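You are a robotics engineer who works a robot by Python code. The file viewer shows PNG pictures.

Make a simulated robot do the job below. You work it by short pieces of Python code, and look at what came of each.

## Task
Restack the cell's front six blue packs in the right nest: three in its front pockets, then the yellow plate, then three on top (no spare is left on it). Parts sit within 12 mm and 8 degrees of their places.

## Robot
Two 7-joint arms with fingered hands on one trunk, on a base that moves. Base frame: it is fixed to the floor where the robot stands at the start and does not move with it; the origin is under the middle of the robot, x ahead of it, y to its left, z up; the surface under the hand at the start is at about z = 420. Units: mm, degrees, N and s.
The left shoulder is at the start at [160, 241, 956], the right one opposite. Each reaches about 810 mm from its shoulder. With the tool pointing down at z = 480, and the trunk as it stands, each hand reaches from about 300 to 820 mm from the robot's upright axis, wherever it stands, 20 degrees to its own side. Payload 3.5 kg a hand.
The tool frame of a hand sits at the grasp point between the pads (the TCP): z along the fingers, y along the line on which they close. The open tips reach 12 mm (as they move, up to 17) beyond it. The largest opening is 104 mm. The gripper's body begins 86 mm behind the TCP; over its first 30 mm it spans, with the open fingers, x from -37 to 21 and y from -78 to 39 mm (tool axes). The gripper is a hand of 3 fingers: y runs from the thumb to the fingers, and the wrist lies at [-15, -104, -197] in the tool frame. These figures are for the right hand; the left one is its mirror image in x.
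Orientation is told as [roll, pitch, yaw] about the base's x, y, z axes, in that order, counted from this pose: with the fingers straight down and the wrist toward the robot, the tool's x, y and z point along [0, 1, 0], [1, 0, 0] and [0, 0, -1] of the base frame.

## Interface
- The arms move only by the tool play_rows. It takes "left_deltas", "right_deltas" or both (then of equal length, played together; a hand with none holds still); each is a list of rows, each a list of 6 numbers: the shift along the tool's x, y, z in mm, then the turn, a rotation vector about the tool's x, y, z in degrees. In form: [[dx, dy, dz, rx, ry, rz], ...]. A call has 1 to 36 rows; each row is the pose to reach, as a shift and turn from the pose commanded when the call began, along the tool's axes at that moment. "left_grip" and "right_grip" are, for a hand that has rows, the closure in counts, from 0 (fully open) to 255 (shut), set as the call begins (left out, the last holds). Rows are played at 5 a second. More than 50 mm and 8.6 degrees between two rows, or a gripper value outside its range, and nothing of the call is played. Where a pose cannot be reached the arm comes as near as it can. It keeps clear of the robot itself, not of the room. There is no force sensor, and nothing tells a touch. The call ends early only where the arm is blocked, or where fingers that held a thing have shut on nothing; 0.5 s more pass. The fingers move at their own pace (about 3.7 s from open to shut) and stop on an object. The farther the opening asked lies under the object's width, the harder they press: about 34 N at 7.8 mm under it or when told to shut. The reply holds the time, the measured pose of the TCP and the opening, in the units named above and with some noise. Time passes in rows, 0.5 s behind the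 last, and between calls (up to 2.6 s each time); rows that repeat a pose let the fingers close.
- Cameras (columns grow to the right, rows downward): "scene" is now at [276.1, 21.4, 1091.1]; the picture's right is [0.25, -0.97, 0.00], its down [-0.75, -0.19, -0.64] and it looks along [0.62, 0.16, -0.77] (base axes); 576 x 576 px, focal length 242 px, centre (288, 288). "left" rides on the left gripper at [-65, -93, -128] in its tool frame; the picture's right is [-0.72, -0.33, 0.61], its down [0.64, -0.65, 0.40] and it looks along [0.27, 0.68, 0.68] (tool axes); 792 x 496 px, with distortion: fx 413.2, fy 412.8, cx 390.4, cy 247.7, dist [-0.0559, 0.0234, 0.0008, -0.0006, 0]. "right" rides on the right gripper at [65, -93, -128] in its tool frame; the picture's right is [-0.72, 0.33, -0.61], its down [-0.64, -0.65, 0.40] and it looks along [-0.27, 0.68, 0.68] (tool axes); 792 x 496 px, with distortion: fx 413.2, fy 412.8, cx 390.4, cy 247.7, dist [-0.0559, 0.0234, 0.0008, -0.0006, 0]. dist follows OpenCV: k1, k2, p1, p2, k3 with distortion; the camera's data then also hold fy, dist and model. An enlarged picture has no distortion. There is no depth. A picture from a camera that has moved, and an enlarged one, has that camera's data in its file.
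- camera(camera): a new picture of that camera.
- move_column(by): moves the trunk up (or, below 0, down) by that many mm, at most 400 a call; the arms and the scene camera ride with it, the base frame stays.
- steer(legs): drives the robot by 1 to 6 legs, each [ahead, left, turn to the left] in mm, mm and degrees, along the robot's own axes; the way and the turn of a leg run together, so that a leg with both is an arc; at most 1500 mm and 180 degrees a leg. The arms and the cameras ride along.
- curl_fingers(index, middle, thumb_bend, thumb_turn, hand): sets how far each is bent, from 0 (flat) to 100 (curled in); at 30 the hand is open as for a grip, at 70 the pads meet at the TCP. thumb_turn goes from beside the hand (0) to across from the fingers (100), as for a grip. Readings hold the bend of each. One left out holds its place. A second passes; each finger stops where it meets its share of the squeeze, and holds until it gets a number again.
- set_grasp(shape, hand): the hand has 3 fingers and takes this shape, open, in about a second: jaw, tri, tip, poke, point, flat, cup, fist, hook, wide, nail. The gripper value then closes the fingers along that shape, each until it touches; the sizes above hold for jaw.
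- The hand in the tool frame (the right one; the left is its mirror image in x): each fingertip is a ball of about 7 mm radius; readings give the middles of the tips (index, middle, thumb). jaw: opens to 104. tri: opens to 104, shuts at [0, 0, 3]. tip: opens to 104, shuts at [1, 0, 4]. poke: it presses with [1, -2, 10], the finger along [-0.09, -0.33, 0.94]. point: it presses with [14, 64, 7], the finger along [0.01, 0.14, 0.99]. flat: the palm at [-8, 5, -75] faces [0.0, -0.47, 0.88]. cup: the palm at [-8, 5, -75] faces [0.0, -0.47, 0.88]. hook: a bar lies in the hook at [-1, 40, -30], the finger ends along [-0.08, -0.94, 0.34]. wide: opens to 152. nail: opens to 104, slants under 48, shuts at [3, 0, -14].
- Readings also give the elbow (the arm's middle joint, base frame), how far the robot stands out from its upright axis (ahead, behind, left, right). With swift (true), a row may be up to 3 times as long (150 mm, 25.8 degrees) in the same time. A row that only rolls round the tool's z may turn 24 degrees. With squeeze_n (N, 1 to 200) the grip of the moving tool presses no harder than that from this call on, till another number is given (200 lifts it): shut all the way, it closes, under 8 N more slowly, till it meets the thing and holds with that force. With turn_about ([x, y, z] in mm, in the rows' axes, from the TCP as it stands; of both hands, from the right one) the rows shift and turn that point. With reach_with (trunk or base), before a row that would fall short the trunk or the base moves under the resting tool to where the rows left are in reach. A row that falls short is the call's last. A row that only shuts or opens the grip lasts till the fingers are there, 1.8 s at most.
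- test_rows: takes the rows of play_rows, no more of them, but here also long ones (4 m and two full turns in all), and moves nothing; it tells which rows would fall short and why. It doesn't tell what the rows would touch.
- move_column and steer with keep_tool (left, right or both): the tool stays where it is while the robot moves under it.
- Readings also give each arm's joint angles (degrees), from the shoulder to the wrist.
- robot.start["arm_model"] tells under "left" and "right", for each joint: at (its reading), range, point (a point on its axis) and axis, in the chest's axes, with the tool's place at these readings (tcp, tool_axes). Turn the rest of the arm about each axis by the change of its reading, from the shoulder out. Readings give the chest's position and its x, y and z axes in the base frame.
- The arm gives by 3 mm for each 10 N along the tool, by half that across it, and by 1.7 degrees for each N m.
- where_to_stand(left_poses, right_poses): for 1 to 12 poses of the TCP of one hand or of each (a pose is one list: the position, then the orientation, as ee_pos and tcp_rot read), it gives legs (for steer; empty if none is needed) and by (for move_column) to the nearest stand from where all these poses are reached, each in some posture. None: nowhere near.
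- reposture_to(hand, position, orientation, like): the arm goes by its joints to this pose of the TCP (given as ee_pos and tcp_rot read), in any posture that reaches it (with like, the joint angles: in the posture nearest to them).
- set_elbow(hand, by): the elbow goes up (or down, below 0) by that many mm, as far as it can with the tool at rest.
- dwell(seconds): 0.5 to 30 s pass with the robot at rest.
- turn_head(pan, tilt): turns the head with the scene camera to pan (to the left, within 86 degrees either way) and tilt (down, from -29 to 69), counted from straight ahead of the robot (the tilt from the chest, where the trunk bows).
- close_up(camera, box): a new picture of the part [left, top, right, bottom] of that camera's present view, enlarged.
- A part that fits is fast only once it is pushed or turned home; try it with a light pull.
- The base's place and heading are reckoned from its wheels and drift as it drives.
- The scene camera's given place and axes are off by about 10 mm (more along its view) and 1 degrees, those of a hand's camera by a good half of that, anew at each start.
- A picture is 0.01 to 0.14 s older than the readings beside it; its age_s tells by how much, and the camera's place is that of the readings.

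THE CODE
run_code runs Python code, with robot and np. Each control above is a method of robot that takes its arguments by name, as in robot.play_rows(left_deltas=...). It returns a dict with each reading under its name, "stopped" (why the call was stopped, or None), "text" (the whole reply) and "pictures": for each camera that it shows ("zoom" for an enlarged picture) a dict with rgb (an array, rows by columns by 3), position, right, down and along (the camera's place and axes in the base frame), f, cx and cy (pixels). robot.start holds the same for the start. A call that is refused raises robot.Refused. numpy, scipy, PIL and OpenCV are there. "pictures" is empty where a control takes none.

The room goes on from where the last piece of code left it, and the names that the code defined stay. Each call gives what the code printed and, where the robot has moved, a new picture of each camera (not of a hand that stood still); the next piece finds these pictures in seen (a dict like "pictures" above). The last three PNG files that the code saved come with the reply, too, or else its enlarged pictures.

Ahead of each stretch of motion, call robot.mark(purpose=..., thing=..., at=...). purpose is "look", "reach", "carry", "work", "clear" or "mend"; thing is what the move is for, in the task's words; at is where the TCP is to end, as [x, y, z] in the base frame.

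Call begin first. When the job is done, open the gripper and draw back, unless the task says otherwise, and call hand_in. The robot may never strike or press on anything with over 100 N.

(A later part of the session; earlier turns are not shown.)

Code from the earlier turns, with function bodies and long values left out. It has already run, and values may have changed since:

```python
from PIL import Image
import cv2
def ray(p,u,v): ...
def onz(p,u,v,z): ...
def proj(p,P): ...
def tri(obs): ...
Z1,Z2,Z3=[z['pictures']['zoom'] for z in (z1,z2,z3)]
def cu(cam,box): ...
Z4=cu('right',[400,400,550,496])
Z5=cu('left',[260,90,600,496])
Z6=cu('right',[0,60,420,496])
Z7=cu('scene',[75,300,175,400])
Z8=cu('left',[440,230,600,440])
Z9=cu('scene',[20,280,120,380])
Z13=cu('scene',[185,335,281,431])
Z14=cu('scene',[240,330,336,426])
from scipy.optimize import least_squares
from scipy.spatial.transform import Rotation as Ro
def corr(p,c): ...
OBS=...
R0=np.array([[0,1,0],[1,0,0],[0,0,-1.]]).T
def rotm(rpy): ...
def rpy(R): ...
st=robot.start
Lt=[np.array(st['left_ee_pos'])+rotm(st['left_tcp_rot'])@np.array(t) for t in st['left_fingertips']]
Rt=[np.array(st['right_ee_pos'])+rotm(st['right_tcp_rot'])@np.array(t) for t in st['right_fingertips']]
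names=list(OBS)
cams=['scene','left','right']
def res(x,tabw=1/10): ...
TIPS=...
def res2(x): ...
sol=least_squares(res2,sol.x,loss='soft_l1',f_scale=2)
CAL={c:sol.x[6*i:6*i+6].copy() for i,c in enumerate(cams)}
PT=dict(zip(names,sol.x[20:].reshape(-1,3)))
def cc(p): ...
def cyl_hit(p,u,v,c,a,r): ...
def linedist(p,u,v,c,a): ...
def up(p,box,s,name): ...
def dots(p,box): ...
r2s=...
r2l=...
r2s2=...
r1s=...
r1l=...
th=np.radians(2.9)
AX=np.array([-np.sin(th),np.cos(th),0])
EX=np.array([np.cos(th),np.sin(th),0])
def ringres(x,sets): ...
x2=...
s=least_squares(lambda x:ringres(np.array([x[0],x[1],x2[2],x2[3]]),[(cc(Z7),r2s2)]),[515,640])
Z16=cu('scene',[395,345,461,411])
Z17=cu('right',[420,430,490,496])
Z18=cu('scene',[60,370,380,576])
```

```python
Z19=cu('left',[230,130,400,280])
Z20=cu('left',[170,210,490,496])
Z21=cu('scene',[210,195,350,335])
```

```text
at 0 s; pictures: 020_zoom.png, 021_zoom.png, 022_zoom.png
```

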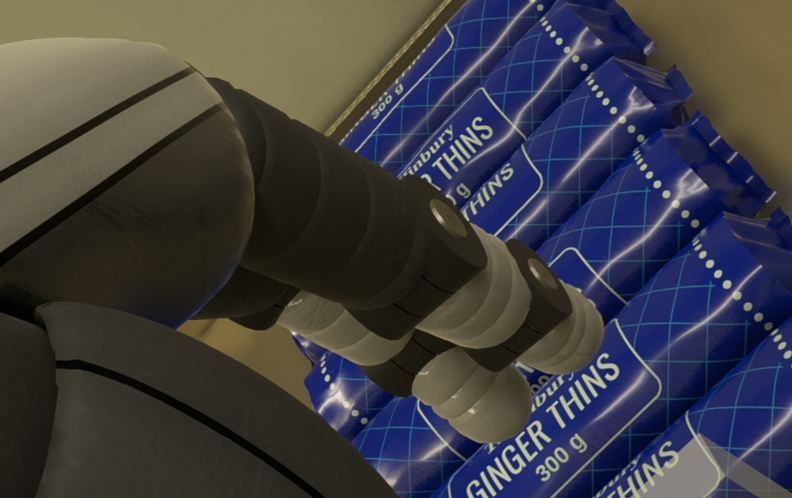

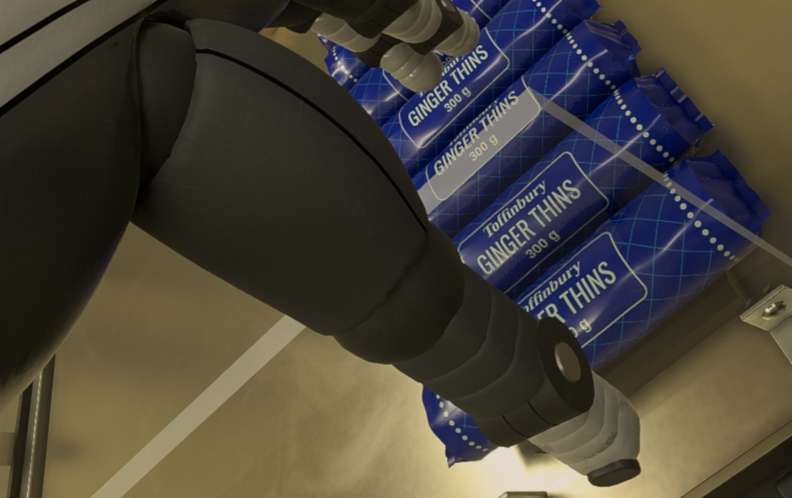

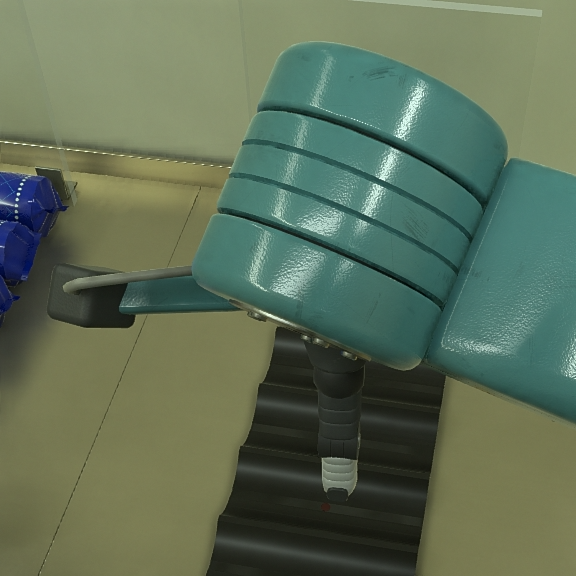

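```python
Z19['cam']=Z20['cam']='left';Z21['cam']=Z18['cam']=Z16['cam']='scene';Z17['cam']='right'
RL=rotm(st['left_tcp_rot']);PL=np.array(st['left_ee_pos'])
def toolL(P): return (RL.T@(np.array(P)-PL)).round(1)
def ony(p,u,v,y):
    o,d=ray(p,u,v);return o+d*(y-o[1])/d[1]
for nm,a,b in [('PIP',(Z9,414,175),(Z19,449,217)),('DIP',(Z9,474,191),(Z19,542,273)),('tip',(Z9,498,198),(Z19,563,332)),('tIP',(Z9,191,471),(Z20,567,363)),('ttip',(Z9,206,510),(Z20,607,442)),('tnail',(Z9,181,532),(Z20,613,472))]:
    X,e=tri([(cc(a[0]),a[1],a[2]),(cc(b[0]),b[1],b[2])]);print(nm,toolL(X),e)
print('thumb outline, scene at x=0',[toolL(ony(cc(Z9),u,v,457)) for u,v in [(10,305),(62,395),(90,430),(120,470),(150,505),(163,525),(198,541),(237,513),(222,462),(185,395),(170,320),(130,248)]])
print('thumb outline, left cam x=0',[toolL(ony(cc(Z20),u,v,457)) for u,v in [(135,220),(332,337),(395,365),(495,442),(535,442),(588,478),(640,450),(592,370),(545,320),(465,262),(425,215),(340,80)]])
print('index outline scene x=-9',[toolL(ony(cc(Z9),u,v,447)) for u,v in [(272,103),(285,160),(400,140),(385,190),(480,170),(465,208),(518,190),(500,217)]])
print('palm outline scene',[toolL(ony(cc(Z9),u,v,457)) for u,v in [(0,110),(100,85),(200,78),(265,97),(282,150),(220,205),(120,240),(0,290)]])
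for u,v in [(0,297),(576,438)]: print('line1 floor',onz(cc(Z18),u,v,0))
for u,v in [(0,263),(576,402)]: print('line2 floor',onz(cc(Z18),u,v,0))
for u,v in [(0,218),(576,338)]: print('edge',onz(cc(Z18),u,v,400))
print('box',tri([(cc(Z18),143,259),(cc(Z5),645,430)]),tri([(cc(Z18),134,281),(cc(Z5),682,477)]))
print('line2 left cam',onz(cc(Z5),740,497,0),onz(cc(Z5),791,462,0), onz(cc(Z5),740,497,300),onz(cc(Z18),0,263,300))
```

```text
PIP [-16.6  44.7 -37.7] [0.1, 0.1]
DIP [-14.3  53.8 -13.7] [0.1, 0.1]
tip [-5.9 60.6  3.4] [0.2, 0.2]
tIP [ -9.9 -51.9 -20.3] [0.1, 0.1]
ttip [  1.6 -58.1   4. ] [0.9, 0.9]
tnail [  0.8 -64.9   1. ] [0.1, 0.1]
thumb outline, scene at x=0 [array([  0.1, -36.1, -88.3]), array([  0.2, -48.3, -59.2]), array([  0.2, -52.6, -45.5]), array([  0.2, -57.8, -29.6]), array([  0.3, -62.3, -14.1]), array([  0.3, -65.3,  -6. ]), array([  0.3, -65.3,   7.5]), array([  0.3, -54.7,  11.8]), array([  0.3, -44.9,  -5. ]), array([  0.2, -34.6, -30.6]), array([  0.2, -20.6, -51.4]), array([  0.2, -10.9, -76.1])]
thumb outline, left cam x=0 [array([  0.1, -36.8, -92.6]), array([  0.2, -47.9, -63.5]), array([  0.2, -50.6, -51.9]), array([  0.2, -61.1, -33.2]), array([  0.3, -60.6, -22.1]), array([  0.3, -66.2,  -9.6]), array([  0.3, -60.6,  14.5]), array([  0.3, -44.2,   8.8]), array([  0.3, -34.4,  -2.6]), array([  0.3, -25.5, -24.9]), array([  0.2, -16.5, -33.3]), array([  0.2,  14.8, -48.7])]
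index outline scene x=-9 [array([ -9.8,  37. , -84.9]), array([ -9.8,  27.3, -68.9]), array([ -9.8,  52.3, -44.7]), array([ -9.8,  38.2, -36.2]), array([ -9.7,  61.9, -13.5]), array([-9.7, 49.7, -7.8]), array([-9.7, 65.5,  4.5]), array([-9.7, 54.9,  6.1])]
palm outline scene [array([   0.1,   -0.8, -128.1]), array([   0.1,   17.1, -115.9]), array([  0.1,  33.5, -98.4]), array([  0.2,  40.3, -80.4]), array([  0.2,  32. , -64.1]), array([  0.2,  10.5, -65.8]), array([  0.2, -10.5, -79.9]), array([  0.1, -34.3, -93.1])]
line1 floor [ 224.02 1002.34    0.  ]
line1 floor [ 301.17 -276.37    0.  ]
line2 floor [ 283.83 1063.14    0.  ]
line2 floor [ 356.3  -275.37   -0.  ]
edge [333.64 740.74 400.  ]
edge [ 393.66 -169.17  400.  ]
box (array([329. , 430.6, 462.8]), [1.2, 1.2]) (array([302.3, 430.6, 454.3]), [1.0, 1.0])
line2 left cam [292.58 441.44   0.  ] [299.73 371.94   0.  ] [286.11 422.3  300.  ] [278.94 778.39 300.  ]
at 0 s; pictures: none, as the robot has not moved
```

```python
AM=robot.start['arm_model']
def fk(hand,q,chest):
    m=AM[hand];R=np.eye(3);t=np.zeros(3);pts=[];axs=[]
    for i in range(7):
        a=np.array(m['axis'][i]);a=a/np.linalg.norm(a);p=np.array(m['point'][i])
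        pts.append(R@p+t);axs.append(R@a)
        Ri=Ro.from_rotvec(a*np.radians(q[i]-m['at'][i])).as_matrix()
        t=t+R@(p-Ri@p);R=R@Ri
    cp,cR=chest
    T=np.array(m['tool_axes']).T
    return cp+cR@(R@np.array(m['tcp'])+t),cR@R@T,np.array([cp+cR@p for p in pts]),np.array([cR@a for a in axs])
def chest_of(r): return np.array(r['chest position']),np.array(r['chest axes']).T
CH0=chest_of(st)
for h in ('left','right'):
    P,R,pts,axs=fk(h,st[h+'_joint angles'],CH0);print(P,rpy(R),pts,np.linalg.norm(pts[3]-pts[1]),np.linalg.norm(pts[5]-pts[3]))
NR=np.stack([EX,AX,[0,0,1]],1)
def N(u,v,z): return NR@np.array([u,v,z],float)
def toN(P): return NR.T@np.array(P,float)
def ori(pitch=0,roll=0,yaw=0):
    # pitch>0: fingers point back toward the robot (wrist over the TCP); roll>0: wrist to the right
    return NR@Ro.from_euler('z',yaw,degrees=True).as_matrix()@Ro.from_euler('y',pitch,degrees=True).as_matrix()@Ro.from_euler('x',roll,degrees=True).as_matrix()@R0
def ik(hand,P,R,chest,q0,w=0.02):
    lo,hi=np.array(AM[hand]['range']).T
    def f(q):
        p,r,_,_=fk(hand,q,chest)
        return np.concatenate([p-P,3*np.degrees(Ro.from_matrix(r@R.T).as_rotvec()),w*(q-q0)])
    s=least_squares(f,np.clip(q0,lo+.1,hi-.1),bounds=(lo,hi));return s.x,np.linalg.norm(s.fun[:6])
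print(toN(PT['dot1']),toN(PT['dot3']),toN([515.5,559,460]),toN([648.5,-268,435]),toN(PT['gLtr_far']),toN([434.2,3.5,680]),toN([420.6,245.9,680]))
print(ori(30)@[15,-104,-197])
CMD={h:(np.array(st[h+'_ee_pos']),rotm([0,0,0])) for h in ('left','right')}
def rows_from(hand,poses):
    P0,R0_=CMD[hand]
    return [[float(x) for x in np.concatenate([R0_.T@(P-P0),np.degrees(Ro.from_matrix(R0_.T@R).as_rotvec())])] for P,R in poses]
print(robot.test_rows(right_deltas=rows_from('right',[(N(620,-200,720),ori(0,0,60)),(N(634,-300,600),ori(0,0,90)),(N(634,-300,440),ori(0,0,90))]))['text'])
print(robot.test_rows(left_deltas=rows_from('left',[(N(560,520,730),ori(0)),(N(678,532,600),ori(0)),(N(678,532,484),ori(0))]))['text'])
LP=[(N(678,532,484),ori(0)),(N(812,532,474),ori(-15)),(N(484,532,474),ori(28)),(N(484,95,474),ori(28)),(N(618,95,474),ori(28)),(N(618,532,474),ori(25)),(N(484,95,600),ori(28))]
RP=[(N(634,-300,440),ori(0,0,90)),(N(545,95,500),ori(0,0,90))]
f6=lambda L:[[float(x) for x in list(P)+list(rpy(R))] for P,R in L]
print(robot.where_to_stand(left_poses=f6(LP),right_poses=f6(RP))['text'])
```

```text
[375.01 455.91 697.63] [-0.06 -0.   -0.09] [[161.38 173.1  955.51]
 [161.38 240.1  955.51]
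 [109.63 296.65 907.47]
 [ 10.04 448.06 795.38]
 [ 96.59 473.55 820.31]
 [270.57 471.43 894.85]
 [303.62 471.29 850.94]] 302.96823720355536 279.84835602331924
[565.55  73.99 731.23] [-0.06 -0.01 -0.01] [[ 161.38 -173.9   955.51]
 [ 161.38 -240.9   955.51]
 [ 243.7  -238.43  918.11]
 [ 438.94 -205.3   839.52]
 [ 463.91 -117.68  860.73]
 [ 461.03   59.16  928.43]
 [ 494.2    59.02  884.49]] 302.9222131350998 279.87792872451143
[478.39  95.1  426.9 ] [612.34  95.24 426.92] [543.12 532.2  460.  ] [ 634.11 -300.47  435.  ] [430.12 421.1  680.47] [433.82 -18.47 680.  ] [432.5  224.31 680.  ]
[  7.66  15.41 222.61]
right hand would fall short: row 1, 2, 3 (row 1: joint 7 at its end (1 is at the shoulder); short by 46.0 mm and 12.0 degrees; the last pose is in reach with the trunk moved by -50.0 mm; with reach_with the robot looks for a place from which the rows are in reach)
right fingertips at the last pose, as now bent (base frame): [[639.0, -210.0, 437.0], [656.0, -208.0, 436.0], [651.0, -327.0, 438.0]]
every row is in reach
left fingertips at the last pose, as now bent (base frame): [[709.0, 562.0, 482.0], [709.0, 579.0, 481.0], [592.0, 562.0, 483.0]]
legs: None
by: None
at 0 s; pictures: scene
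```

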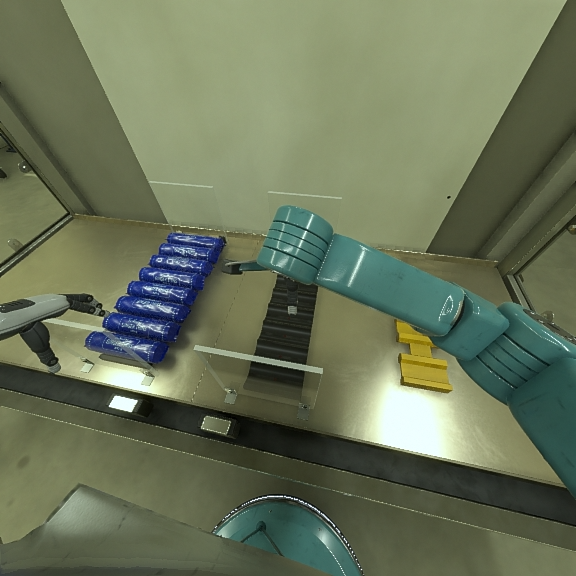

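```python
for p in LP: print('L',toN(p[0]),robot.where_to_stand(left_poses=f6([p]))['text'].replace('\n',' '))
for p in RP: print('R',toN(p[0]),robot.where_to_stand(right_poses=f6([p]))['text'].replace('\n',' '))
def chest_model(dz,bv=0,head=0):
    L=362.3;th=np.arccos((332.9+dz)/L)
    Rz=Ro.from_euler('z',head,degrees=True).as_matrix()
    return Rz@np.array([L*np.sin(th),0,963.4+dz])+AX*bv,Rz@Ro.from_euler('y',th).as_matrix()
GU=[(np.array([421,410,420]),np.array([433,666,681])),(np.array([423,-24,420]),np.array([434,226,681]))]
def dguard(P):
    P=np.atleast_2d(P)@NR
    return np.min([np.linalg.norm(np.maximum(0,np.maximum(a-P,P-b)),axis=1) for a,b in GU],0)
def clear(hand,q,chest):
    P,R,pts,axs=fk(hand,q,chest);s=1 if hand=='right' else -1
    T=lambda v:P+R@(np.array(v,float)*[s,1,1])
    out={}
    out['fore']=dguard([pts[5]+t*(pts[4]-pts[5]) for t in np.linspace(0.2,1.4,14)]).min()-42
    out['wrist']=dguard([pts[5]+t*axs[5] for t in (-14,0,14)]).min()-38
    out['cam']=dguard([T([65,-93,-128]),T([69,-103,-138])]).min()-20
    out['hand']=min(dguard([T([-15,-71,-153]),T([-15,-50,-125])]).min()-36,dguard([T([-5,-20,-95])]).min()-28)
    return {k:round(float(v)) for k,v in out.items()}
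for cfg in [(0,0,0),(-35,0,0),(-35,70,2.9),(-50,70,2.9)]:
    ch=chest_model(*cfg);print(cfg,ch[0])
    for h,L,q0 in (('left',LP,[50,40,30,70,40,-60,0]),('right',RP,[70,40,-30,70,-40,-60,-60])):
        for P,R in L:
            q,e=ik(h,P,R,ch,np.array(q0,float));print('  ',h,toN(P).round(),q.round(),round(e,1),clear(h,q,ch))
```

```text
L [678. 532. 484.] legs: [[0.0, 225.0, 0.0], [0.0, 0.0, -15.0]] by: 0.0
L [812. 532. 474.] legs: [[0.0, 375.0, 0.0], [0.0, 0.0, -30.0]] by: 0.0
L [484. 532. 474.] legs: [[0.0, 75.0, 0.0]] by: 0.0
L [484.  95. 474.] legs: [] by: 0.0
L [618.  95. 474.] legs: [[75.0, -75.0, 0.0]] by: 0.0
L [618. 532. 474.] legs: [[0.0, 225.0, 0.0], [0.0, 0.0, -15.0]] by: 0.0
L [484.  95. 600.] legs: [] by: 0.0
R [ 634. -300.  440.] legs: [[75.0, -150.0, 0.0], [0.0, 0.0, 30.0]] by: 0.0
R [545.  95. 500.] legs: [[0.0, 75.0, 0.0], [0.0, 0.0, 15.0]] by: 0.0
(0, 0, 0) [142.96   0.   963.4 ]
   left [678. 532. 484.] [ 63.  33.  17.  25.  41. -47. -50.] 0.1 {'fore': 3, 'wrist': 94, 'cam': 122, 'hand': 138}
   left [812. 532. 474.] [ 72.  26.  25.  11.  54. -20. -75.] 67.0 {'fore': 20, 'wrist': 127, 'cam': 182, 'hand': 182}
   left [484. 532. 474.] [ 29.  41.  13.  68.  41. -79. -22.] 0.0 {'fore': -23, 'wrist': 11, 'cam': 5, 'hand': 24}
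   left [484.  95. 474.] [ 30.   3. -23.  99.   2. -96.  26.] 0.0 {'fore': -40, 'wrist': 9, 'cam': 4, 'hand': 23}
   left [618.  95. 474.] [ 55.  -3. -16.  61.   3. -84.  19.] 0.0 {'fore': -34, 'wrist': 143, 'cam': 138, 'hand': 157}
   left [618. 532. 474.] [ 74.  34.   8.  12.  22. -58. -38.] 7.9 {'fore': 42, 'wrist': 118, 'cam': 122, 'hand': 141}
   left [484.  95. 600.] [  49.   19.  -38.  115.   27. -115.   50.] 0.0 {'fore': 18, 'wrist': 108, 'cam': 61, 'hand': 47}
   right [ 634. -300.  440.] [  75.   10.   23.   11.   22.  -75. -121.] 19.1 {'fore': 264, 'wrist': 371, 'cam': 356, 'hand': 317}
   right [545.  95. 500.] [ 52. -23. -18.  55.  24. -75. -70.] 0.0 {'fore': 1, 'wrist': 86, 'cam': 22, 'hand': 88}
(-35, 0, 0) [206.2   0.  928.4]
   left [678. 532. 484.] [ 49.  37.  17.  65.  47. -59. -30.] 0.0 {'fore': -42, 'wrist': 97, 'cam': 122, 'hand': 138}
   left [812. 532. 474.] [ 84.  31.  29.  11.  50. -32. -75.] 13.9 {'fore': 23, 'wrist': 170, 'cam': 217, 'hand': 224}
   left [484. 532. 474.] [ 22.  44.  25.  87.  48. -84. -17.] 0.0 {'fore': -28, 'wrist': 12, 'cam': 5, 'hand': 24}
   left [484.  95. 474.] [  33.    5.  -26.  117.   -0. -105.   29.] 0.0 {'fore': -42, 'wrist': 8, 'cam': 4, 'hand': 23}
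   left [618.  95. 474.] [ 55.   1. -20.  88.   4. -99.  23.] 0.0 {'fore': -42, 'wrist': 142, 'cam': 138, 'hand': 157}
   left [618. 532. 474.] [ 57.  40.   8.  57.  37. -80. -24.] 0.0 {'fore': -28, 'wrist': 131, 'cam': 130, 'hand': 149}
   left [484.  95. 600.] [  72.   32.  -55.  131.   45. -115.   76.] 0.1 {'fore': 29, 'wrist': 107, 'cam': 61, 'hand': 47}
   right [ 634. -300.  440.] [  66.   11.    9.   54.   40.  -98. -105.] 0.0 {'fore': 264, 'wrist': 392, 'cam': 373, 'hand': 332}
   right [545.  95. 500.] [ 51. -19. -29.  81.  24. -85. -58.] 0.0 {'fore': 6, 'wrist': 83, 'cam': 22, 'hand': 88}
(-35, 70, 2.9) [202.39  80.34 928.4 ]
   left [678. 532. 484.] [ 47.  31.   9.  79.  37. -61. -15.] 0.0 {'fore': -40, 'wrist': 100, 'cam': 122, 'hand': 138}
   left [812. 532. 474.] [ 74.  22.  12.  35.  45. -35. -47.] 0.0 {'fore': -33, 'wrist': 183, 'cam': 224, 'hand': 235}
   left [484. 532. 474.] [ 24.  40.  14. 100.  42. -87.  -3.] 0.0 {'fore': -31, 'wrist': 15, 'cam': 5, 'hand': 24}
   left [484.  95. 474.] [  38.   -6.  -35.  106.   -8. -104.   33.] 0.0 {'fore': -42, 'wrist': 7, 'cam': 4, 'hand': 23}
   left [618.  95. 474.] [ 60. -11. -25.  75.  -3. -95.  27.] 0.0 {'fore': -41, 'wrist': 141, 'cam': 138, 'hand': 157}
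   left [618. 532. 474.] [ 55.  34.   2.  73.  33. -84. -11.] 0.0 {'fore': -42, 'wrist': 134, 'cam': 130, 'hand': 149}
   left [484.  95. 600.] [  80.   15.  -66.  119.   44. -115.   82.] 0.0 {'fore': 34, 'wrist': 107, 'cam': 61, 'hand': 47}
   right [ 634. -300.  440.] [  70.   20.   18.   43.   38.  -99. -116.] 0.0 {'fore': 221, 'wrist': 393, 'cam': 373, 'hand': 332}
   right [545.  95. 500.] [ 48.  -4. -27.  95.  35. -90. -57.] 0.0 {'fore': 4, 'wrist': 83, 'cam': 22, 'hand': 88}
(-50, 70, 2.9) [222.51  81.36 913.4 ]
   left [678. 532. 484.] [ 46.  33.  10.  86.  39. -64. -12.] 0.0 {'fore': -40, 'wrist': 100, 'cam': 122, 'hand': 138}
   left [812. 532. 474.] [ 69.  24.   9.  51.  42. -40. -35.] 0.0 {'fore': -42, 'wrist': 184, 'cam': 224, 'hand': 235}
   left [484. 532. 474.] [ 22.  42.  18. 106.  45. -88.  -2.] 0.0 {'fore': -33, 'wrist': 15, 'cam': 5, 'hand': 24}
   left [484.  95. 474.] [  40.   -6.  -37.  111.  -10. -108.   33.] 0.0 {'fore': -42, 'wrist': 7, 'cam': 4, 'hand': 23}
   left [618.  95. 474.] [  61.  -10.  -27.   83.   -3. -100.   28.] 0.0 {'fore': -42, 'wrist': 141, 'cam': 138, 'hand': 157}
   left [618. 532. 474.] [ 54.  36.   3.  80.  36. -87.  -8.] 0.0 {'fore': -42, 'wrist': 134, 'cam': 130, 'hand': 149}
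   left [484.  95. 600.] [  89.   16.  -70.  124.   50. -115.   90.] 0.1 {'fore': 54, 'wrist': 107, 'cam': 61, 'hand': 47}
   right [ 634. -300.  440.] [  67.   21.   16.   56.   44. -104. -110.] 0.0 {'fore': 228, 'wrist': 392, 'cam': 373, 'hand': 332}
   right [545.  95. 500.] [ 50.  -3. -28. 102.  35. -93. -53.] 0.0 {'fore': 8, 'wrist': 82, 'cam': 22, 'hand': 88}
at 0 s; pictures: scene
```

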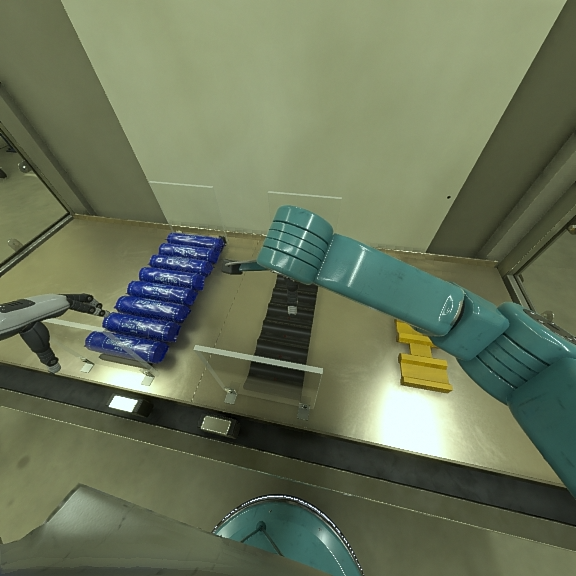

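```python
def rv(a,t):
    K=np.array([[0,-a[2],a[1]],[a[2],0,-a[0]],[-a[1],a[0],0]]);return np.eye(3)+np.sin(t)*K+(1-np.cos(t))*K@K
AMn={h:dict(ax=[np.array(a)/np.linalg.norm(a) for a in AM[h]['axis']],pt=np.array(AM[h]['point']),at=np.array(AM[h]['at']),tcp=np.array(AM[h]['tcp']),T=np.array(AM[h]['tool_axes']).T) for h in AM}
def fk(hand,q,chest):
    m=AMn[hand];cp,cR=chest;R=cR.copy();t=cp.copy();pts=[];axs=[];d=np.radians(np.array(q)-m['at'])
    for i in range(7):
        a=m['ax'][i];p=m['pt'][i];pts.append(R@p+t);axs.append(R@a)
        Ri=rv(a,d[i]);t=t+R@(p-Ri@p);R=R@Ri
    return R@m['tcp']+t,R@m['T'],np.array(pts),np.array(axs)
def swivel(hand,pts):
    S,E,W=pts[1],pts[3],pts[5];n=(W-S)/np.linalg.norm(W-S);d=np.array([0,0,-1.]);d=d-n*(d@n);d/=np.linalg.norm(d)
    o=np.cross(n,d)*(1 if hand=='left' else -1);e=E-S
    return np.degrees(np.arctan2(e@o,e@d))
def iks(hand,P,R,chest,q0,sw):
    lo,hi=np.array(AM[hand]['range']).T
    def f(q):
        p,r,pts,_=fk(hand,q,chest);M=r@R.T
        return np.concatenate([p-P,3*np.degrees(Ro.from_matrix(M).as_rotvec()),[0.3*(swivel(hand,pts)-sw)]])
    s=least_squares(f,np.clip(q0,lo+.1,hi-.1),bounds=(lo,hi),max_nfev=60);return s.x,np.linalg.norm(s.fun[:6])
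print([swivel(h,fk(h,st[h+'_joint angles'],CH0)[2]) for h in ('left','right')])
LP=[(N(678,532,484),ori(0)),(N(742,532,478),ori(-14)),(N(809,532,478),ori(-14)),(N(484,532,474),ori(29)),(N(484,95,474),ori(29)),(N(618,95,474),ori(22)),(N(618,532,474),ori(22)),(N(484,95,545),ori(28))]
for cfg in [(-35,70,2.9),(0,120,-20),(-15,120,-10)]:
    ch=chest_model(*cfg);print(cfg,ch[0])
    for h,L,q0 in (('left',LP,[70,70,-60,70,90,-60,30]),('right',RP,[70,70,60,70,-90,-60,-100])):
        for P,R in L:
          for sw in (90,120):
            q,e=iks(h,P,R,ch,np.array(q0,float),sw);print('  ',h,sw,toN(P).round(),q.round(),round(e,1),list(clear(h,q,ch).values()))
```

```text
[np.float64(60.56387893683798), np.float64(59.30739076676775)]
(-35, 70, 2.9) [202.39  80.34 928.4 ]
   left 90 [678. 532. 484.] [ 66.  63. -53.  79.  57. -33.  19.] 0.0 [11, 99, 122, 138]
   left 120 [678. 532. 484.] [ 108.   65. -115.   79.   56.  -16.   46.] 0.0 [52, 95, 122, 138]
   left 90 [742. 532. 478.] [ 71.  56. -59.  66.  50. -14.  24.] 0.0 [-5, 118, 156, 167]
   left 120 [742. 532. 478.] [ 100.   58. -109.   66.  -20.   -8.  120.] 0.0 [40, 114, 156, 167]
   left 90 [809. 532. 478.] [ 87.  42. -72.  38. 101. -13. -25.] 0.0 [29, 185, 223, 234]
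   left 120 [809. 532. 478.] [  98.   42. -106.   38.  164.   -6.  -62.] 0.2 [63, 181, 223, 234]
   left 90 [484. 532. 474.] [ 25.  69. -14. 100.  62. -64.  16.] 0.0 [-8, 16, 8, 27]
   left 120 [484. 532. 474.] [ 109.   81. -117.  100.   73.  -42.   27.] 0.0 [8, 13, 8, 27]
   left 90 [484.  95. 474.] [ 103.   17. -110.  105.   53.  -73.   99.] 0.0 [23, 5, 7, 26]
   left 120 [484.  95. 474.] [ 123.    4. -134.  105.   64.  -52.  114.] 0.0 [33, 6, 7, 26]
   left 90 [618.  95. 474.] [ 103.   13. -103.   81.   55.  -67.   80.] 0.0 [99, 110, 120, 139]
   left 120 [618.  95. 474.] [ 120.    5. -129.   81.   71.  -49.   91.] 0.0 [118, 110, 120, 139]
   left 90 [618. 532. 474.] [ 74.  62. -59.  76.  69. -55.  12.] 0.0 [29, 122, 121, 140]
   left 120 [618. 532. 474.] [ 112.   63. -118.   76.   89.  -36.   17.] 0.0 [73, 121, 121, 140]
   left 90 [484.  95. 545.] [ 110.   19. -105.  115.   60.  -80.  102.] 0.0 [69, 55, 15, 29]
   left 120 [484.  95. 545.] [ 132.    8. -128.  115.   70.  -56.  114.] 0.0 [83, 55, 15, 29]
   right 90 [ 634. -300.  440.] [  84.   44.  -70.   43.  117.  -70. -110.] 0.0 [331, 392, 373, 332]
   right 120 [ 634. -300.  440.] [  99.   44. -109.   43.  149.  -62. -118.] 0.0 [341, 394, 373, 332]
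   right 90 [545.  95. 500.] [ 106.  -23.  147.   31.  -99.  -78. -111.] 95.4 [106, 221, 144, 176]
   right 120 [545.  95. 500.] [ 107.  -23.  147.   32.  -98.  -78. -112.] 95.5 [107, 221, 143, 176]
(0, 120, -20) [128.27  70.95 963.4 ]
   left 90 [678. 532. 484.] [  4.  61.   2.  71.  66. -27.   5.] 0.0 [19, 102, 122, 138]
   left 120 [678. 532. 484.] [ 17.  77. -35.  71.  70. -11.  26.] 0.0 [55, 98, 122, 138]
   left 90 [742. 532. 478.] [ 20.  59. -14.  55.  88.  -9. -19.] 0.0 [7, 119, 156, 167]
   left 120 [742. 532. 478.] [ 38.  70. -57.  55.  84.   6.  11.] 0.0 [44, 120, 156, 167]
   left 90 [809. 532. 478.] [ 61.  49. -58.  11. -19.  21.  98.] 2.6 [60, 178, 221, 232]
   left 120 [809. 532. 478.] [ 65.  50. -87.  11.  15.  21.  91.] 2.6 [70, 178, 221, 232]
   left 90 [484. 532. 474.] [ 115.   99. -147.   92.   80.  -27.   23.] 2.8 [19, 14, 7, 26]
   left 120 [484. 532. 474.] [ 114.   98. -147.   92.   81.  -26.   23.] 1.0 [18, 14, 8, 27]
   left 90 [484.  95. 474.] [  80.   41. -100.  106.   46.  -70.  100.] 0.0 [24, 5, 7, 26]
   left 120 [484.  95. 474.] [ 105.   30. -134.  106.   54.  -51.  119.] 0.0 [35, 6, 7, 26]
   left 90 [618.  95. 474.] [ 81.  38. -92.  84.  49. -63.  82.] 0.0 [104, 110, 120, 139]
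   left 120 [618.  95. 474.] [ 103.   31. -128.   84.   63.  -46.   96.] 0.0 [120, 110, 120, 139]
   left 90 [618. 532. 474.] [ 10.  64.  -2.  68.  71. -51.   3.] 0.0 [39, 124, 121, 140]
   left 120 [618. 532. 474.] [ 31.  79. -48.  68.  92. -34.   6.] 0.0 [77, 123, 121, 140]
   left 90 [484.  95. 545.] [ 88.  45. -99. 118.  52. -77. 103.] 0.0 [70, 55, 15, 29]
   left 120 [484.  95. 545.] [ 116.   34. -135.  118.   59.  -55.  119.] 0.0 [85, 55, 15, 29]
   right 90 [ 634. -300.  440.] [  83.   -7.   72.   11.  -34.  -63. -131.] 85.0 [217, 293, 299, 261]
   right 120 [ 634. -300.  440.] [  81.   -6.   55.   11.  -19.  -64. -130.] 85.0 [218, 293, 299, 261]
   right 90 [545.  95. 500.] [  78.  -23.  147.    2.  -97.  -67. -118.] 84.7 [71, 111, 52, 76]
   right 120 [545.  95. 500.] [  89.  -23. -121.   30.  140.  -45.  -83.] 8.5 [43, 77, 11, 79]
(-15, 120, -10) [165.07  89.67 948.4 ]
   left 90 [678. 532. 484.] [ 27.  65. -19.  80.  54. -31.  20.] 0.0 [16, 99, 122, 138]
   left 120 [678. 532. 484.] [ 73.  77. -87.  80.  46. -15.  54.] 0.0 [56, 94, 122, 138]
   left 90 [742. 532. 478.] [ 40.  60. -33.  67.  44. -12.  28.] 0.0 [1, 118, 156, 167]
   left 120 [742. 532. 478.] [ 72.  69. -88.  67. -32.  -9. 130.] 0.0 [45, 115, 156, 167]
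   left 90 [809. 532. 478.] [ 66.  52. -55.  40.  99. -11. -25.] 0.0 [37, 185, 223, 234]
   left 120 [809. 532. 478.] [ 82.  54. -97.  40.  25.   4.  77.] 0.0 [76, 180, 223, 234]
   left 90 [484. 532. 474.] [ -9.  60.  15. 100.  59. -62.  15.] 0.0 [-6, 16, 8, 27]
   left 120 [484. 532. 474.] [ 124.   91. -147.  100.   71.  -33.   33.] 0.4 [15, 12, 8, 27]
   left 90 [484.  95. 474.] [  93.   27. -107.  105.   50.  -71.  103.] 0.0 [25, 5, 7, 26]
   left 120 [484.  95. 474.] [ 114.   15. -135.  105.   60.  -51.  119.] 0.0 [35, 7, 7, 26]
   left 90 [618.  95. 474.] [ 93.  25. -99.  82.  52. -65.  83.] 0.0 [106, 110, 120, 139]
   left 120 [618.  95. 474.] [ 111.   17. -129.   82.   67.  -48.   96.] 0.0 [120, 110, 120, 139]
   left 90 [618. 532. 474.] [ 35.  66. -26.  77.  66. -53.  12.] 0.0 [34, 122, 121, 140]
   left 120 [618. 532. 474.] [ 85.  76. -98.  77.  84. -34.  19.] 0.0 [78, 120, 121, 140]
   left 90 [484.  95. 545.] [ 100.   30. -104.  115.   56.  -79.  105.] 0.0 [71, 55, 15, 29]
   left 120 [484.  95. 545.] [ 124.   18. -132.  115.   65.  -56.  119.] 0.0 [85, 55, 15, 29]
   right 90 [ 634. -300.  440.] [  84.    9.   21.   11.   19.  -76. -126.] 40.1 [216, 343, 334, 297]
   right 120 [ 634. -300.  440.] [  84.    9.   19.   11.   22.  -76. -126.] 40.1 [217, 343, 334, 297]
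   right 90 [545.  95. 500.] [  86.  -23.   58.    2.  -22.  -73. -100.] 53.3 [49, 156, 83, 132]
   right 120 [545.  95. 500.] [ 86. -23.  17.   2.  18. -73. -99.] 51.5 [48, 156, 82, 132]
at 0 s; pictures: none, as the robot has not moved
```

```python
LOG=[]
LAST={'r':st}
def show(r,hands=('left',)):
    LAST['r']=r;LOG.append(r)
    print('t',r['time_s'],'stopped',r['stopped'],'base',r['robot x, y, heading'],'chest',r['chest position'])
    for h in hands:
        q=r[h+'_joint angles'];ch=chest_of(r)
        print(h,'uvz',toN(r[h+'_ee_pos']).round(1),'rot',r[h+'_tcp_rot'],'w',r[h+'_width'],'q',q,'sw',round(swivel(h,fk(h,q,ch)[2])),clear(h,q,ch))
        print('   bend',r[h+'_bend'],'tips',r[h+'_fingertips'])
def sync(r,hands=('left','right')):
    for h in hands: CMD[h]=(np.array(r[h+'_ee_pos']),rotm(r[h+'_tcp_rot']))
from scipy.spatial.transform import Slerp
def path(hand,wps,step=40,astep=7.5,blend=0,ease=True):
    pts=[CMD[hand]]+list(wps)
    seg=[max(np.linalg.norm(b[0]-a[0])/step,np.degrees(Ro.from_matrix(a[1].T@b[1]).magnitude())/astep,1e-3) for a,b in zip(pts,pts[1:])]
    T=np.concatenate([[0],np.cumsum(seg)]);PP=np.array([p[0] for p in pts]);sl=Slerp(T,Ro.from_matrix([p[1] for p in pts]))
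    def at(t):
        w=min(blend,t,T[-1]-t);ts=np.clip(t+np.linspace(-w,w,9),0,T[-1])
        return np.array([np.interp(ts,T,PP[:,i]).mean() for i in range(3)]),sl(ts).mean().as_matrix()
    n=int(np.ceil(T[-1]+(1 if ease and T[-1]>1 else 0)));w=np.ones(n)
    if ease and n>2: w[0]=w[-1]=0.5
    return [at(min(t,T[-1])) for t in np.cumsum(w)/w.sum()*T[-1]]
def play(hand,poses,grip=None,**kw):
    a={hand+'_deltas':rows_from(hand,poses)}
    if grip is not None: a[hand+'_grip']=int(grip)
    r=robot.play_rows(**a,**kw)
    if r['stopped']: sync(r,(hand,));print(r['text'])
    else: CMD[hand]=poses[-1]
    show(r,(hand,));return r
def mark(p,t,P): robot.mark(purpose=p,thing=t,at=[float(round(x)) for x in P])
mark('reach','sixth blue pack',N(812,532,484))
r=robot.steer(legs=[[-4,90,0]]);sync(r);show(r,('left','right'))
p0=toN(CMD['left'][0])
r=play('left',path('left',[(N(p0[0]+25,p0[1],740),ori(0,0,-2)),(N(600,532,775),ori(0))],blend=1))
ch=chest_of(r)
qR=np.array(r['right_joint angles'])
qT,e=iks('right',N(600,-300,700),ori(0,0,90),ch,np.array([70,35,-20,70,-110,95,70.]),65);print(qT,e)
for t in np.linspace(0,1,11):
    q=qR+t*(qT-qR);print(toN(fk('right',q,ch)[0]).round(),clear('right',q,ch))
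```

```text
t 1.3 stopped None base [-3.6, 92.9, 0.4] chest [138.1, 90.7, 962.9]
left uvz [396.1 528.2 697.9] rot [-0.1, -0.1, 0.0] w 103.4 q [-23.9, 38.7, 59.9, 137.9, 66.9, -76.2, 0.6] sw 61 {'fore': 214, 'wrist': 210, 'cam': 168, 'hand': 91}
   bend [30.0, 30.0, 30.0, 97.0] tips [[-6.8, 57.6, 2.9], [10.5, 59.6, 4.0], [0.3, -59.6, 1.5]]
right uvz [567.7 137.6 731.4] rot [0.0, 0.0, 0.0] w 103.7 q [88.8, -1.6, -71.2, 97.8, -152.3, 107.2, -102.3] sw 59 {'fore': 136, 'wrist': 201, 'cam': 163, 'hand': 156}
   bend [30.0, 30.0, 30.0, 97.0] tips [[6.1, 58.3, 3.1], [-10.7, 58.3, 4.1], [0.7, -59.1, 2.2]]
t 3.2 stopped None base [-3.6, 93.3, 0.4] chest [138.0, 90.9, 962.9]
left uvz [598.6 533.4 774.2] rot [0.3, 0.2, 2.8] w 103.7 q [-8.5, 93.8, 32.3, 106.4, 77.8, -55.7, 26.0] sw 92 {'fore': 249, 'wrist': 255, 'cam': 213, 'hand': 211}
   bend [30.0, 30.0, 30.0, 97.0] tips [[-6.8, 57.6, 2.9], [10.5, 59.6, 4.0], [0.3, -59.6, 1.5]]
[ 86.2   49.05 -49.58  60.1  -77.58  95.51  94.68] 3.273882613103135e-13
[568. 137. 731.] {'fore': 136, 'wrist': 201, 'cam': 163, 'hand': 156}
[590. 106. 711.] {'fore': 145, 'wrist': 200, 'cam': 191, 'hand': 159}
[611.  69. 697.] {'fore': 157, 'wrist': 206, 'cam': 229, 'hand': 165}
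[631.  27. 685.] {'fore': 174, 'wrist': 216, 'cam': 265, 'hand': 173}
[647. -22. 676.] {'fore': 194, 'wrist': 228, 'cam': 286, 'hand': 182}
[657. -75. 669.] {'fore': 220, 'wrist': 246, 'cam': 304, 'hand': 194}
[ 658. -129.  665.] {'fore': 250, 'wrist': 273, 'cam': 324, 'hand': 213}
[ 650. -181.  665.] {'fore': 283, 'wrist': 307, 'cam': 344, 'hand': 237}
[ 636. -228.  670.] {'fore': 318, 'wrist': 345, 'cam': 360, 'hand': 264}
[ 618. -267.  681.] {'fore': 353, 'wrist': 387, 'cam': 375, 'hand': 296}
[ 600. -300.  700.] {'fore': 385, 'wrist': 430, 'cam': 390, 'hand': 332}
at 3 s; pictures: scene, right, left
```

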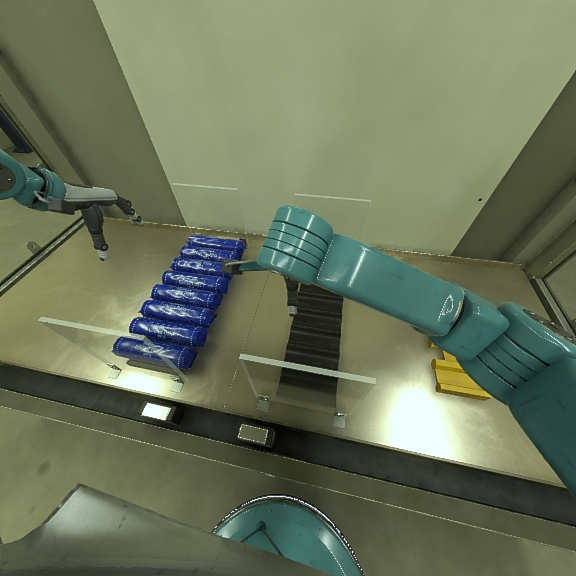

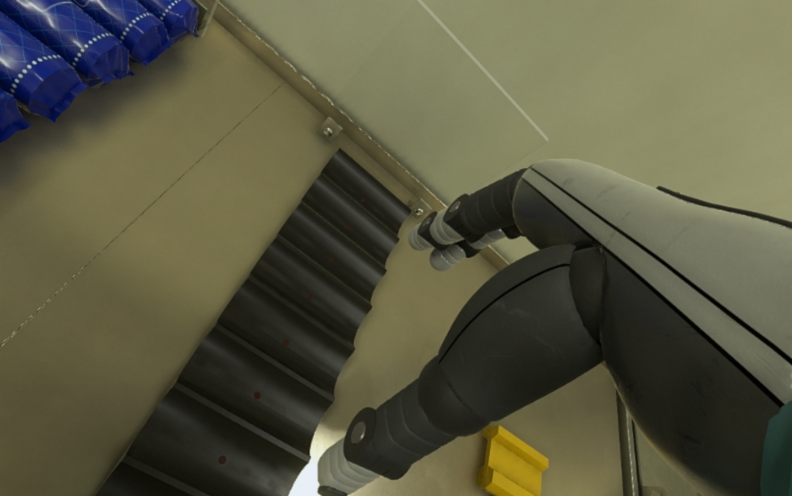

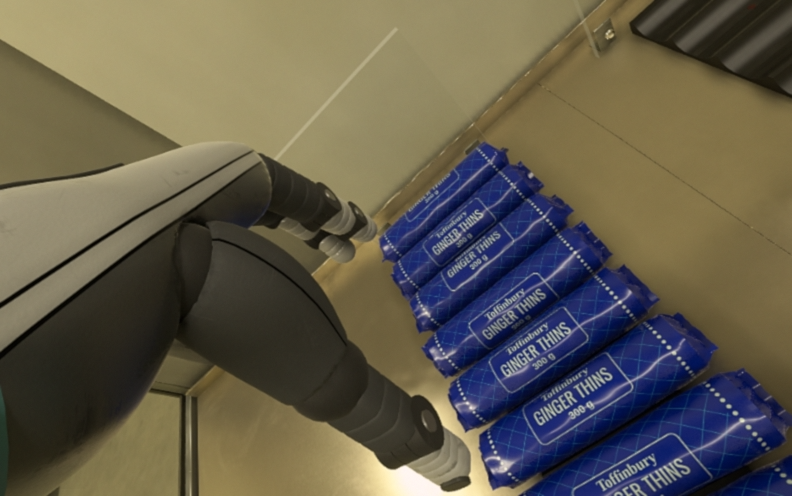

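```python
def cu(cam,box):
    p=robot.close_up(camera=cam,box=box)['pictures']['zoom'];p['cam']=cam;return p
def keep():
    S={k:dict(v) for k,v in seen.items()}
    for k in S: S[k]['cam']=k
    return S
S1=keep();r1=LAST['r']
A1=cu('left',[380,0,792,259])
A2=cu('right',[0,60,500,496])
A3=cu('scene',[0,130,160,290])
```

```text
at 3 s; pictures: 040_zoom.png, 041_zoom.png, 042_zoom.png
```

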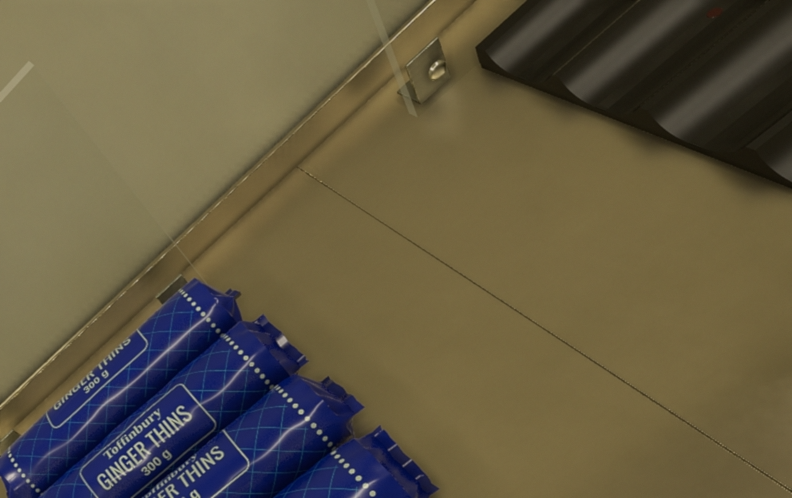

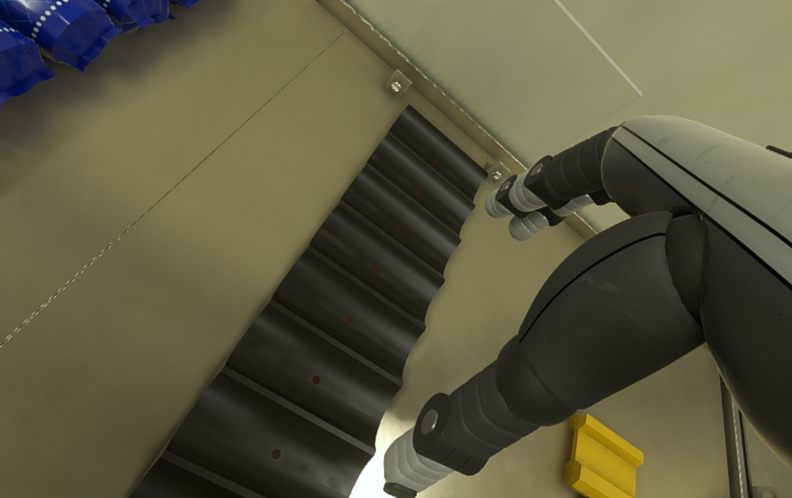

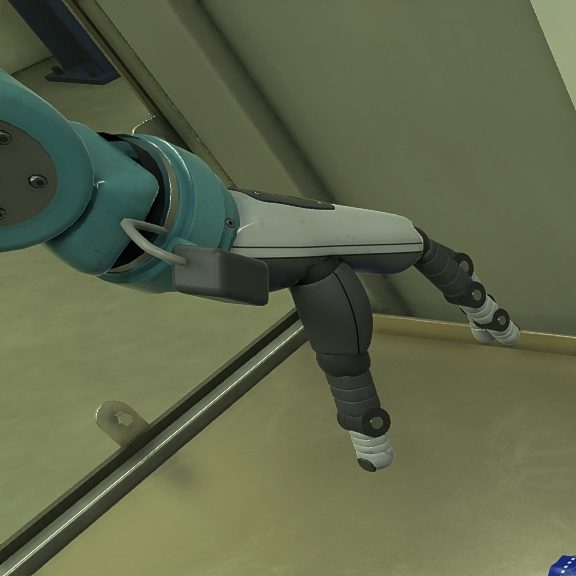

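```python
fl=lambda a:[float(x) for x in a]
mark('reach','yellow plate',N(600,-300,655))
r=robot.reposture_to(hand='right',position=fl(N(600,-300,700)),orientation=fl(rpy(ori(0,0,90))),like=fl(qT));show(r,('right',))
r=robot.move_column(by=-45);sync(r);show(r,('left','right'));print(r['text'])
```

```text
t 7.3 stopped None base [-3.6, 93.3, 0.4] chest [138.1, 90.9, 962.8]
right uvz [ 599.7 -298.9  700. ] rot [0.0, -0.1, 92.6] w 104.0 q [85.7, 48.8, -48.6, 60.1, -78.2, 95.6, 94.9] sw 64 {'fore': 383, 'wrist': 430, 'cam': 389, 'hand': 332}
   bend [30.0, 30.0, 30.0, 97.0] tips [[6.1, 58.3, 3.1], [-10.7, 58.3, 4.1], [0.7, -59.1, 2.2]]
t 8.5 stopped None base [-3.7, 93.3, 0.4] chest [158.1, 92.0, 919.6]
left uvz [600.1 531.9 730.2] rot [0.2, 0.0, 2.9] w 103.7 q [18.2, 82.8, 17.8, 110.8, 72.2, -66.5, 23.3] sw 79 {'fore': 185, 'wrist': 212, 'cam': 172, 'hand': 174}
   bend [30.0, 30.0, 30.0, 97.0] tips [[-6.8, 57.6, 2.9], [10.5, 59.6, 4.0], [0.3, -59.6, 1.5]]
right uvz [ 599.8 -300.7  656.7] rot [0.0, 0.0, 92.6] w 104.0 q [86.1, 53.7, -48.1, 68.7, -75.6, 93.6, 98.0] sw 67 {'fore': 377, 'wrist': 409, 'cam': 374, 'hand': 319}
   bend [30.0, 30.0, 30.0, 97.0] tips [[6.1, 58.3, 3.1], [-10.7, 58.3, 4.1], [0.7, -59.1, 2.2]]
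time_s: 8.5
left_ee_pos: [572.4, 561.6, 730.2]
left_tcp_rot: [0.2, 0.0, 2.9]
left_width: 103.7
left_shape: jaw
left_bend: [30.0, 30.0, 30.0, 97.0]
left_fingertips: [[-6.8, 57.6, 2.9], [10.5, 59.6, 4.0], [0.3, -59.6, 1.5]]
left_joint angles: [18.2, 82.8, 17.8, 110.8, 72.2, -66.5, 23.3]
left_elbow: [198.8, 631.4, 877.3]
right_ee_pos: [614.2, -270.0, 656.7]
right_tcp_rot: [0.0, 0.0, 92.6]
right_width: 104.0
right_shape: jaw
right_bend: [30.0, 30.0, 30.0, 97.0]
right_fingertips: [[6.1, 58.3, 3.1], [-10.7, 58.3, 4.1], [0.7, -59.1, 2.2]]
right_joint angles: [86.1, 53.7, -48.1, 68.7, -75.6, 93.6, 98.0]
right_elbow: [351.3, -380.7, 826.1]
trunk travel left (down, up): [-13.0, 741.0]
robot x, y, heading: [-3.7, 93.3, 0.4]
stands out: [680.0, 240.0, 604.0, 543.0]
chest position: [158.1, 92.0, 919.6]
chest axes: [[0.8907, 0.001, -0.4546], [-0.0011, 1.0, 0.0], [0.4546, 0.0005, 0.8907]]
head pan, tilt: [14.3, 50.5]
at 8 s; pictures: scene, right, left
```

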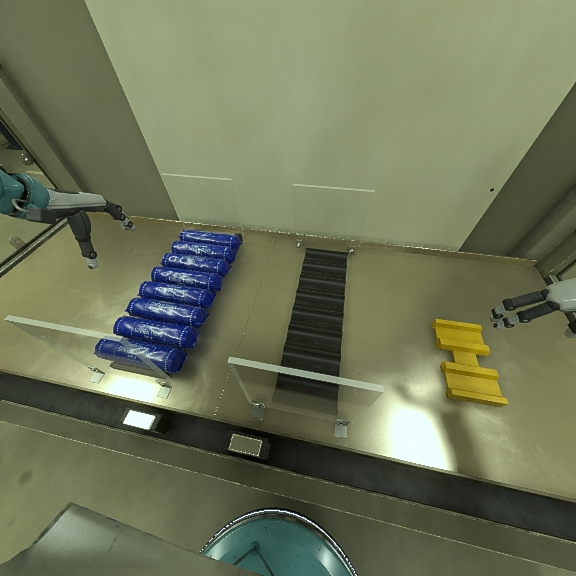

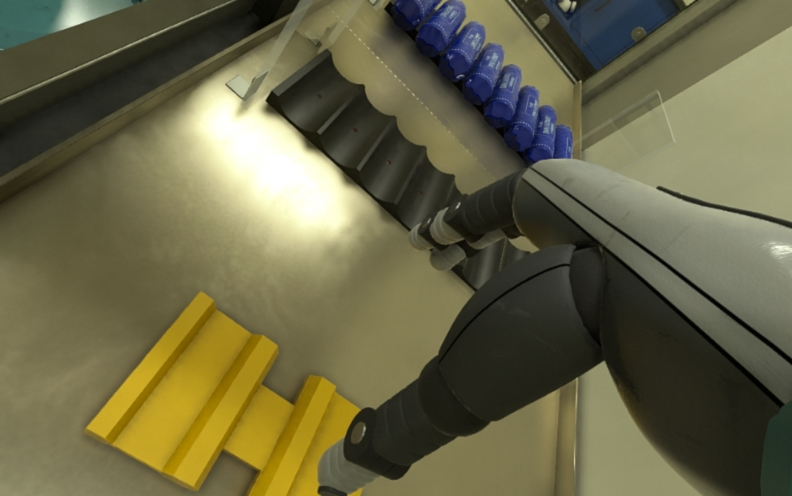

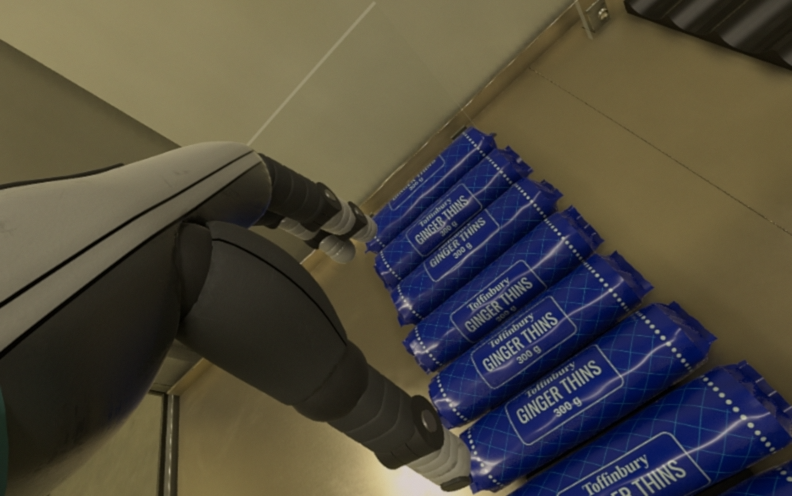

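```python
S2=keep();r2=LAST['r']
B1=cu('right',[210,0,490,230])
B2=cu('left',[380,0,792,259])
B3=cu('scene',[220,280,390,450])
```

```text
at 8 s; pictures: 046_zoom.png, 047_zoom.png, 048_zoom.png
```

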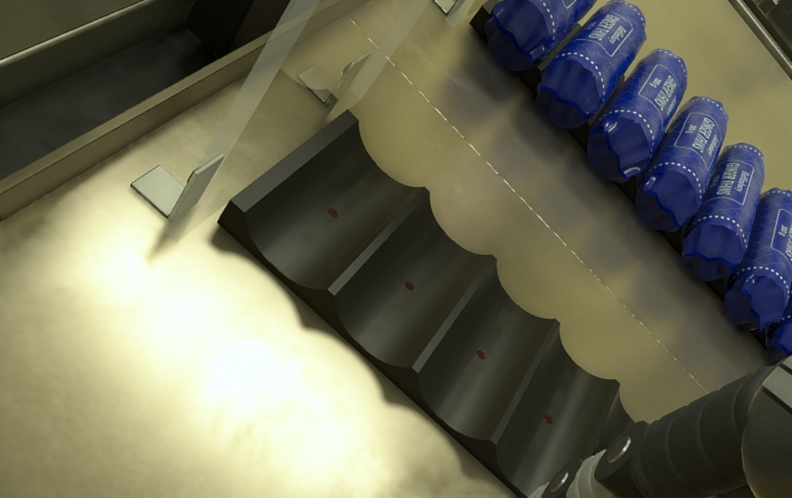

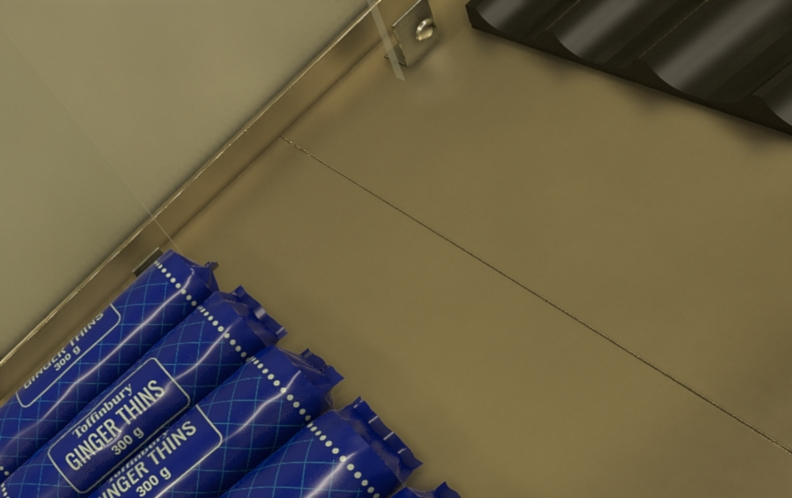

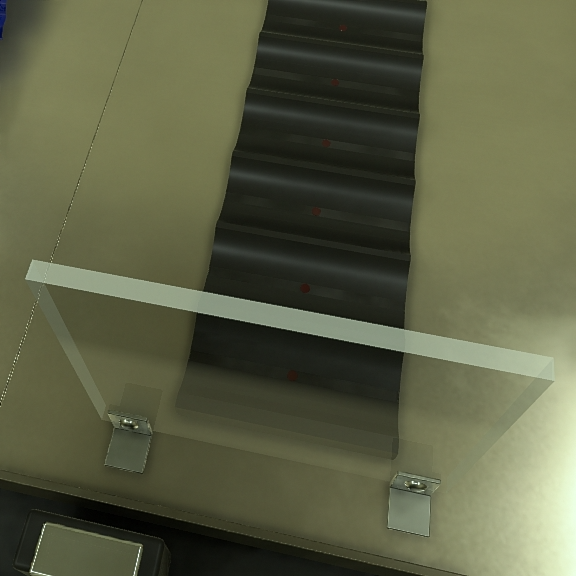

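```python
B4=cu('scene',[420,295,540,415])
B5=cu('right',[70,280,400,496])
B6=cu('scene',[220,170,390,340])
```

```text
at 8 s; pictures: 049_zoom.png, 050_zoom.png, 051_zoom.png
```

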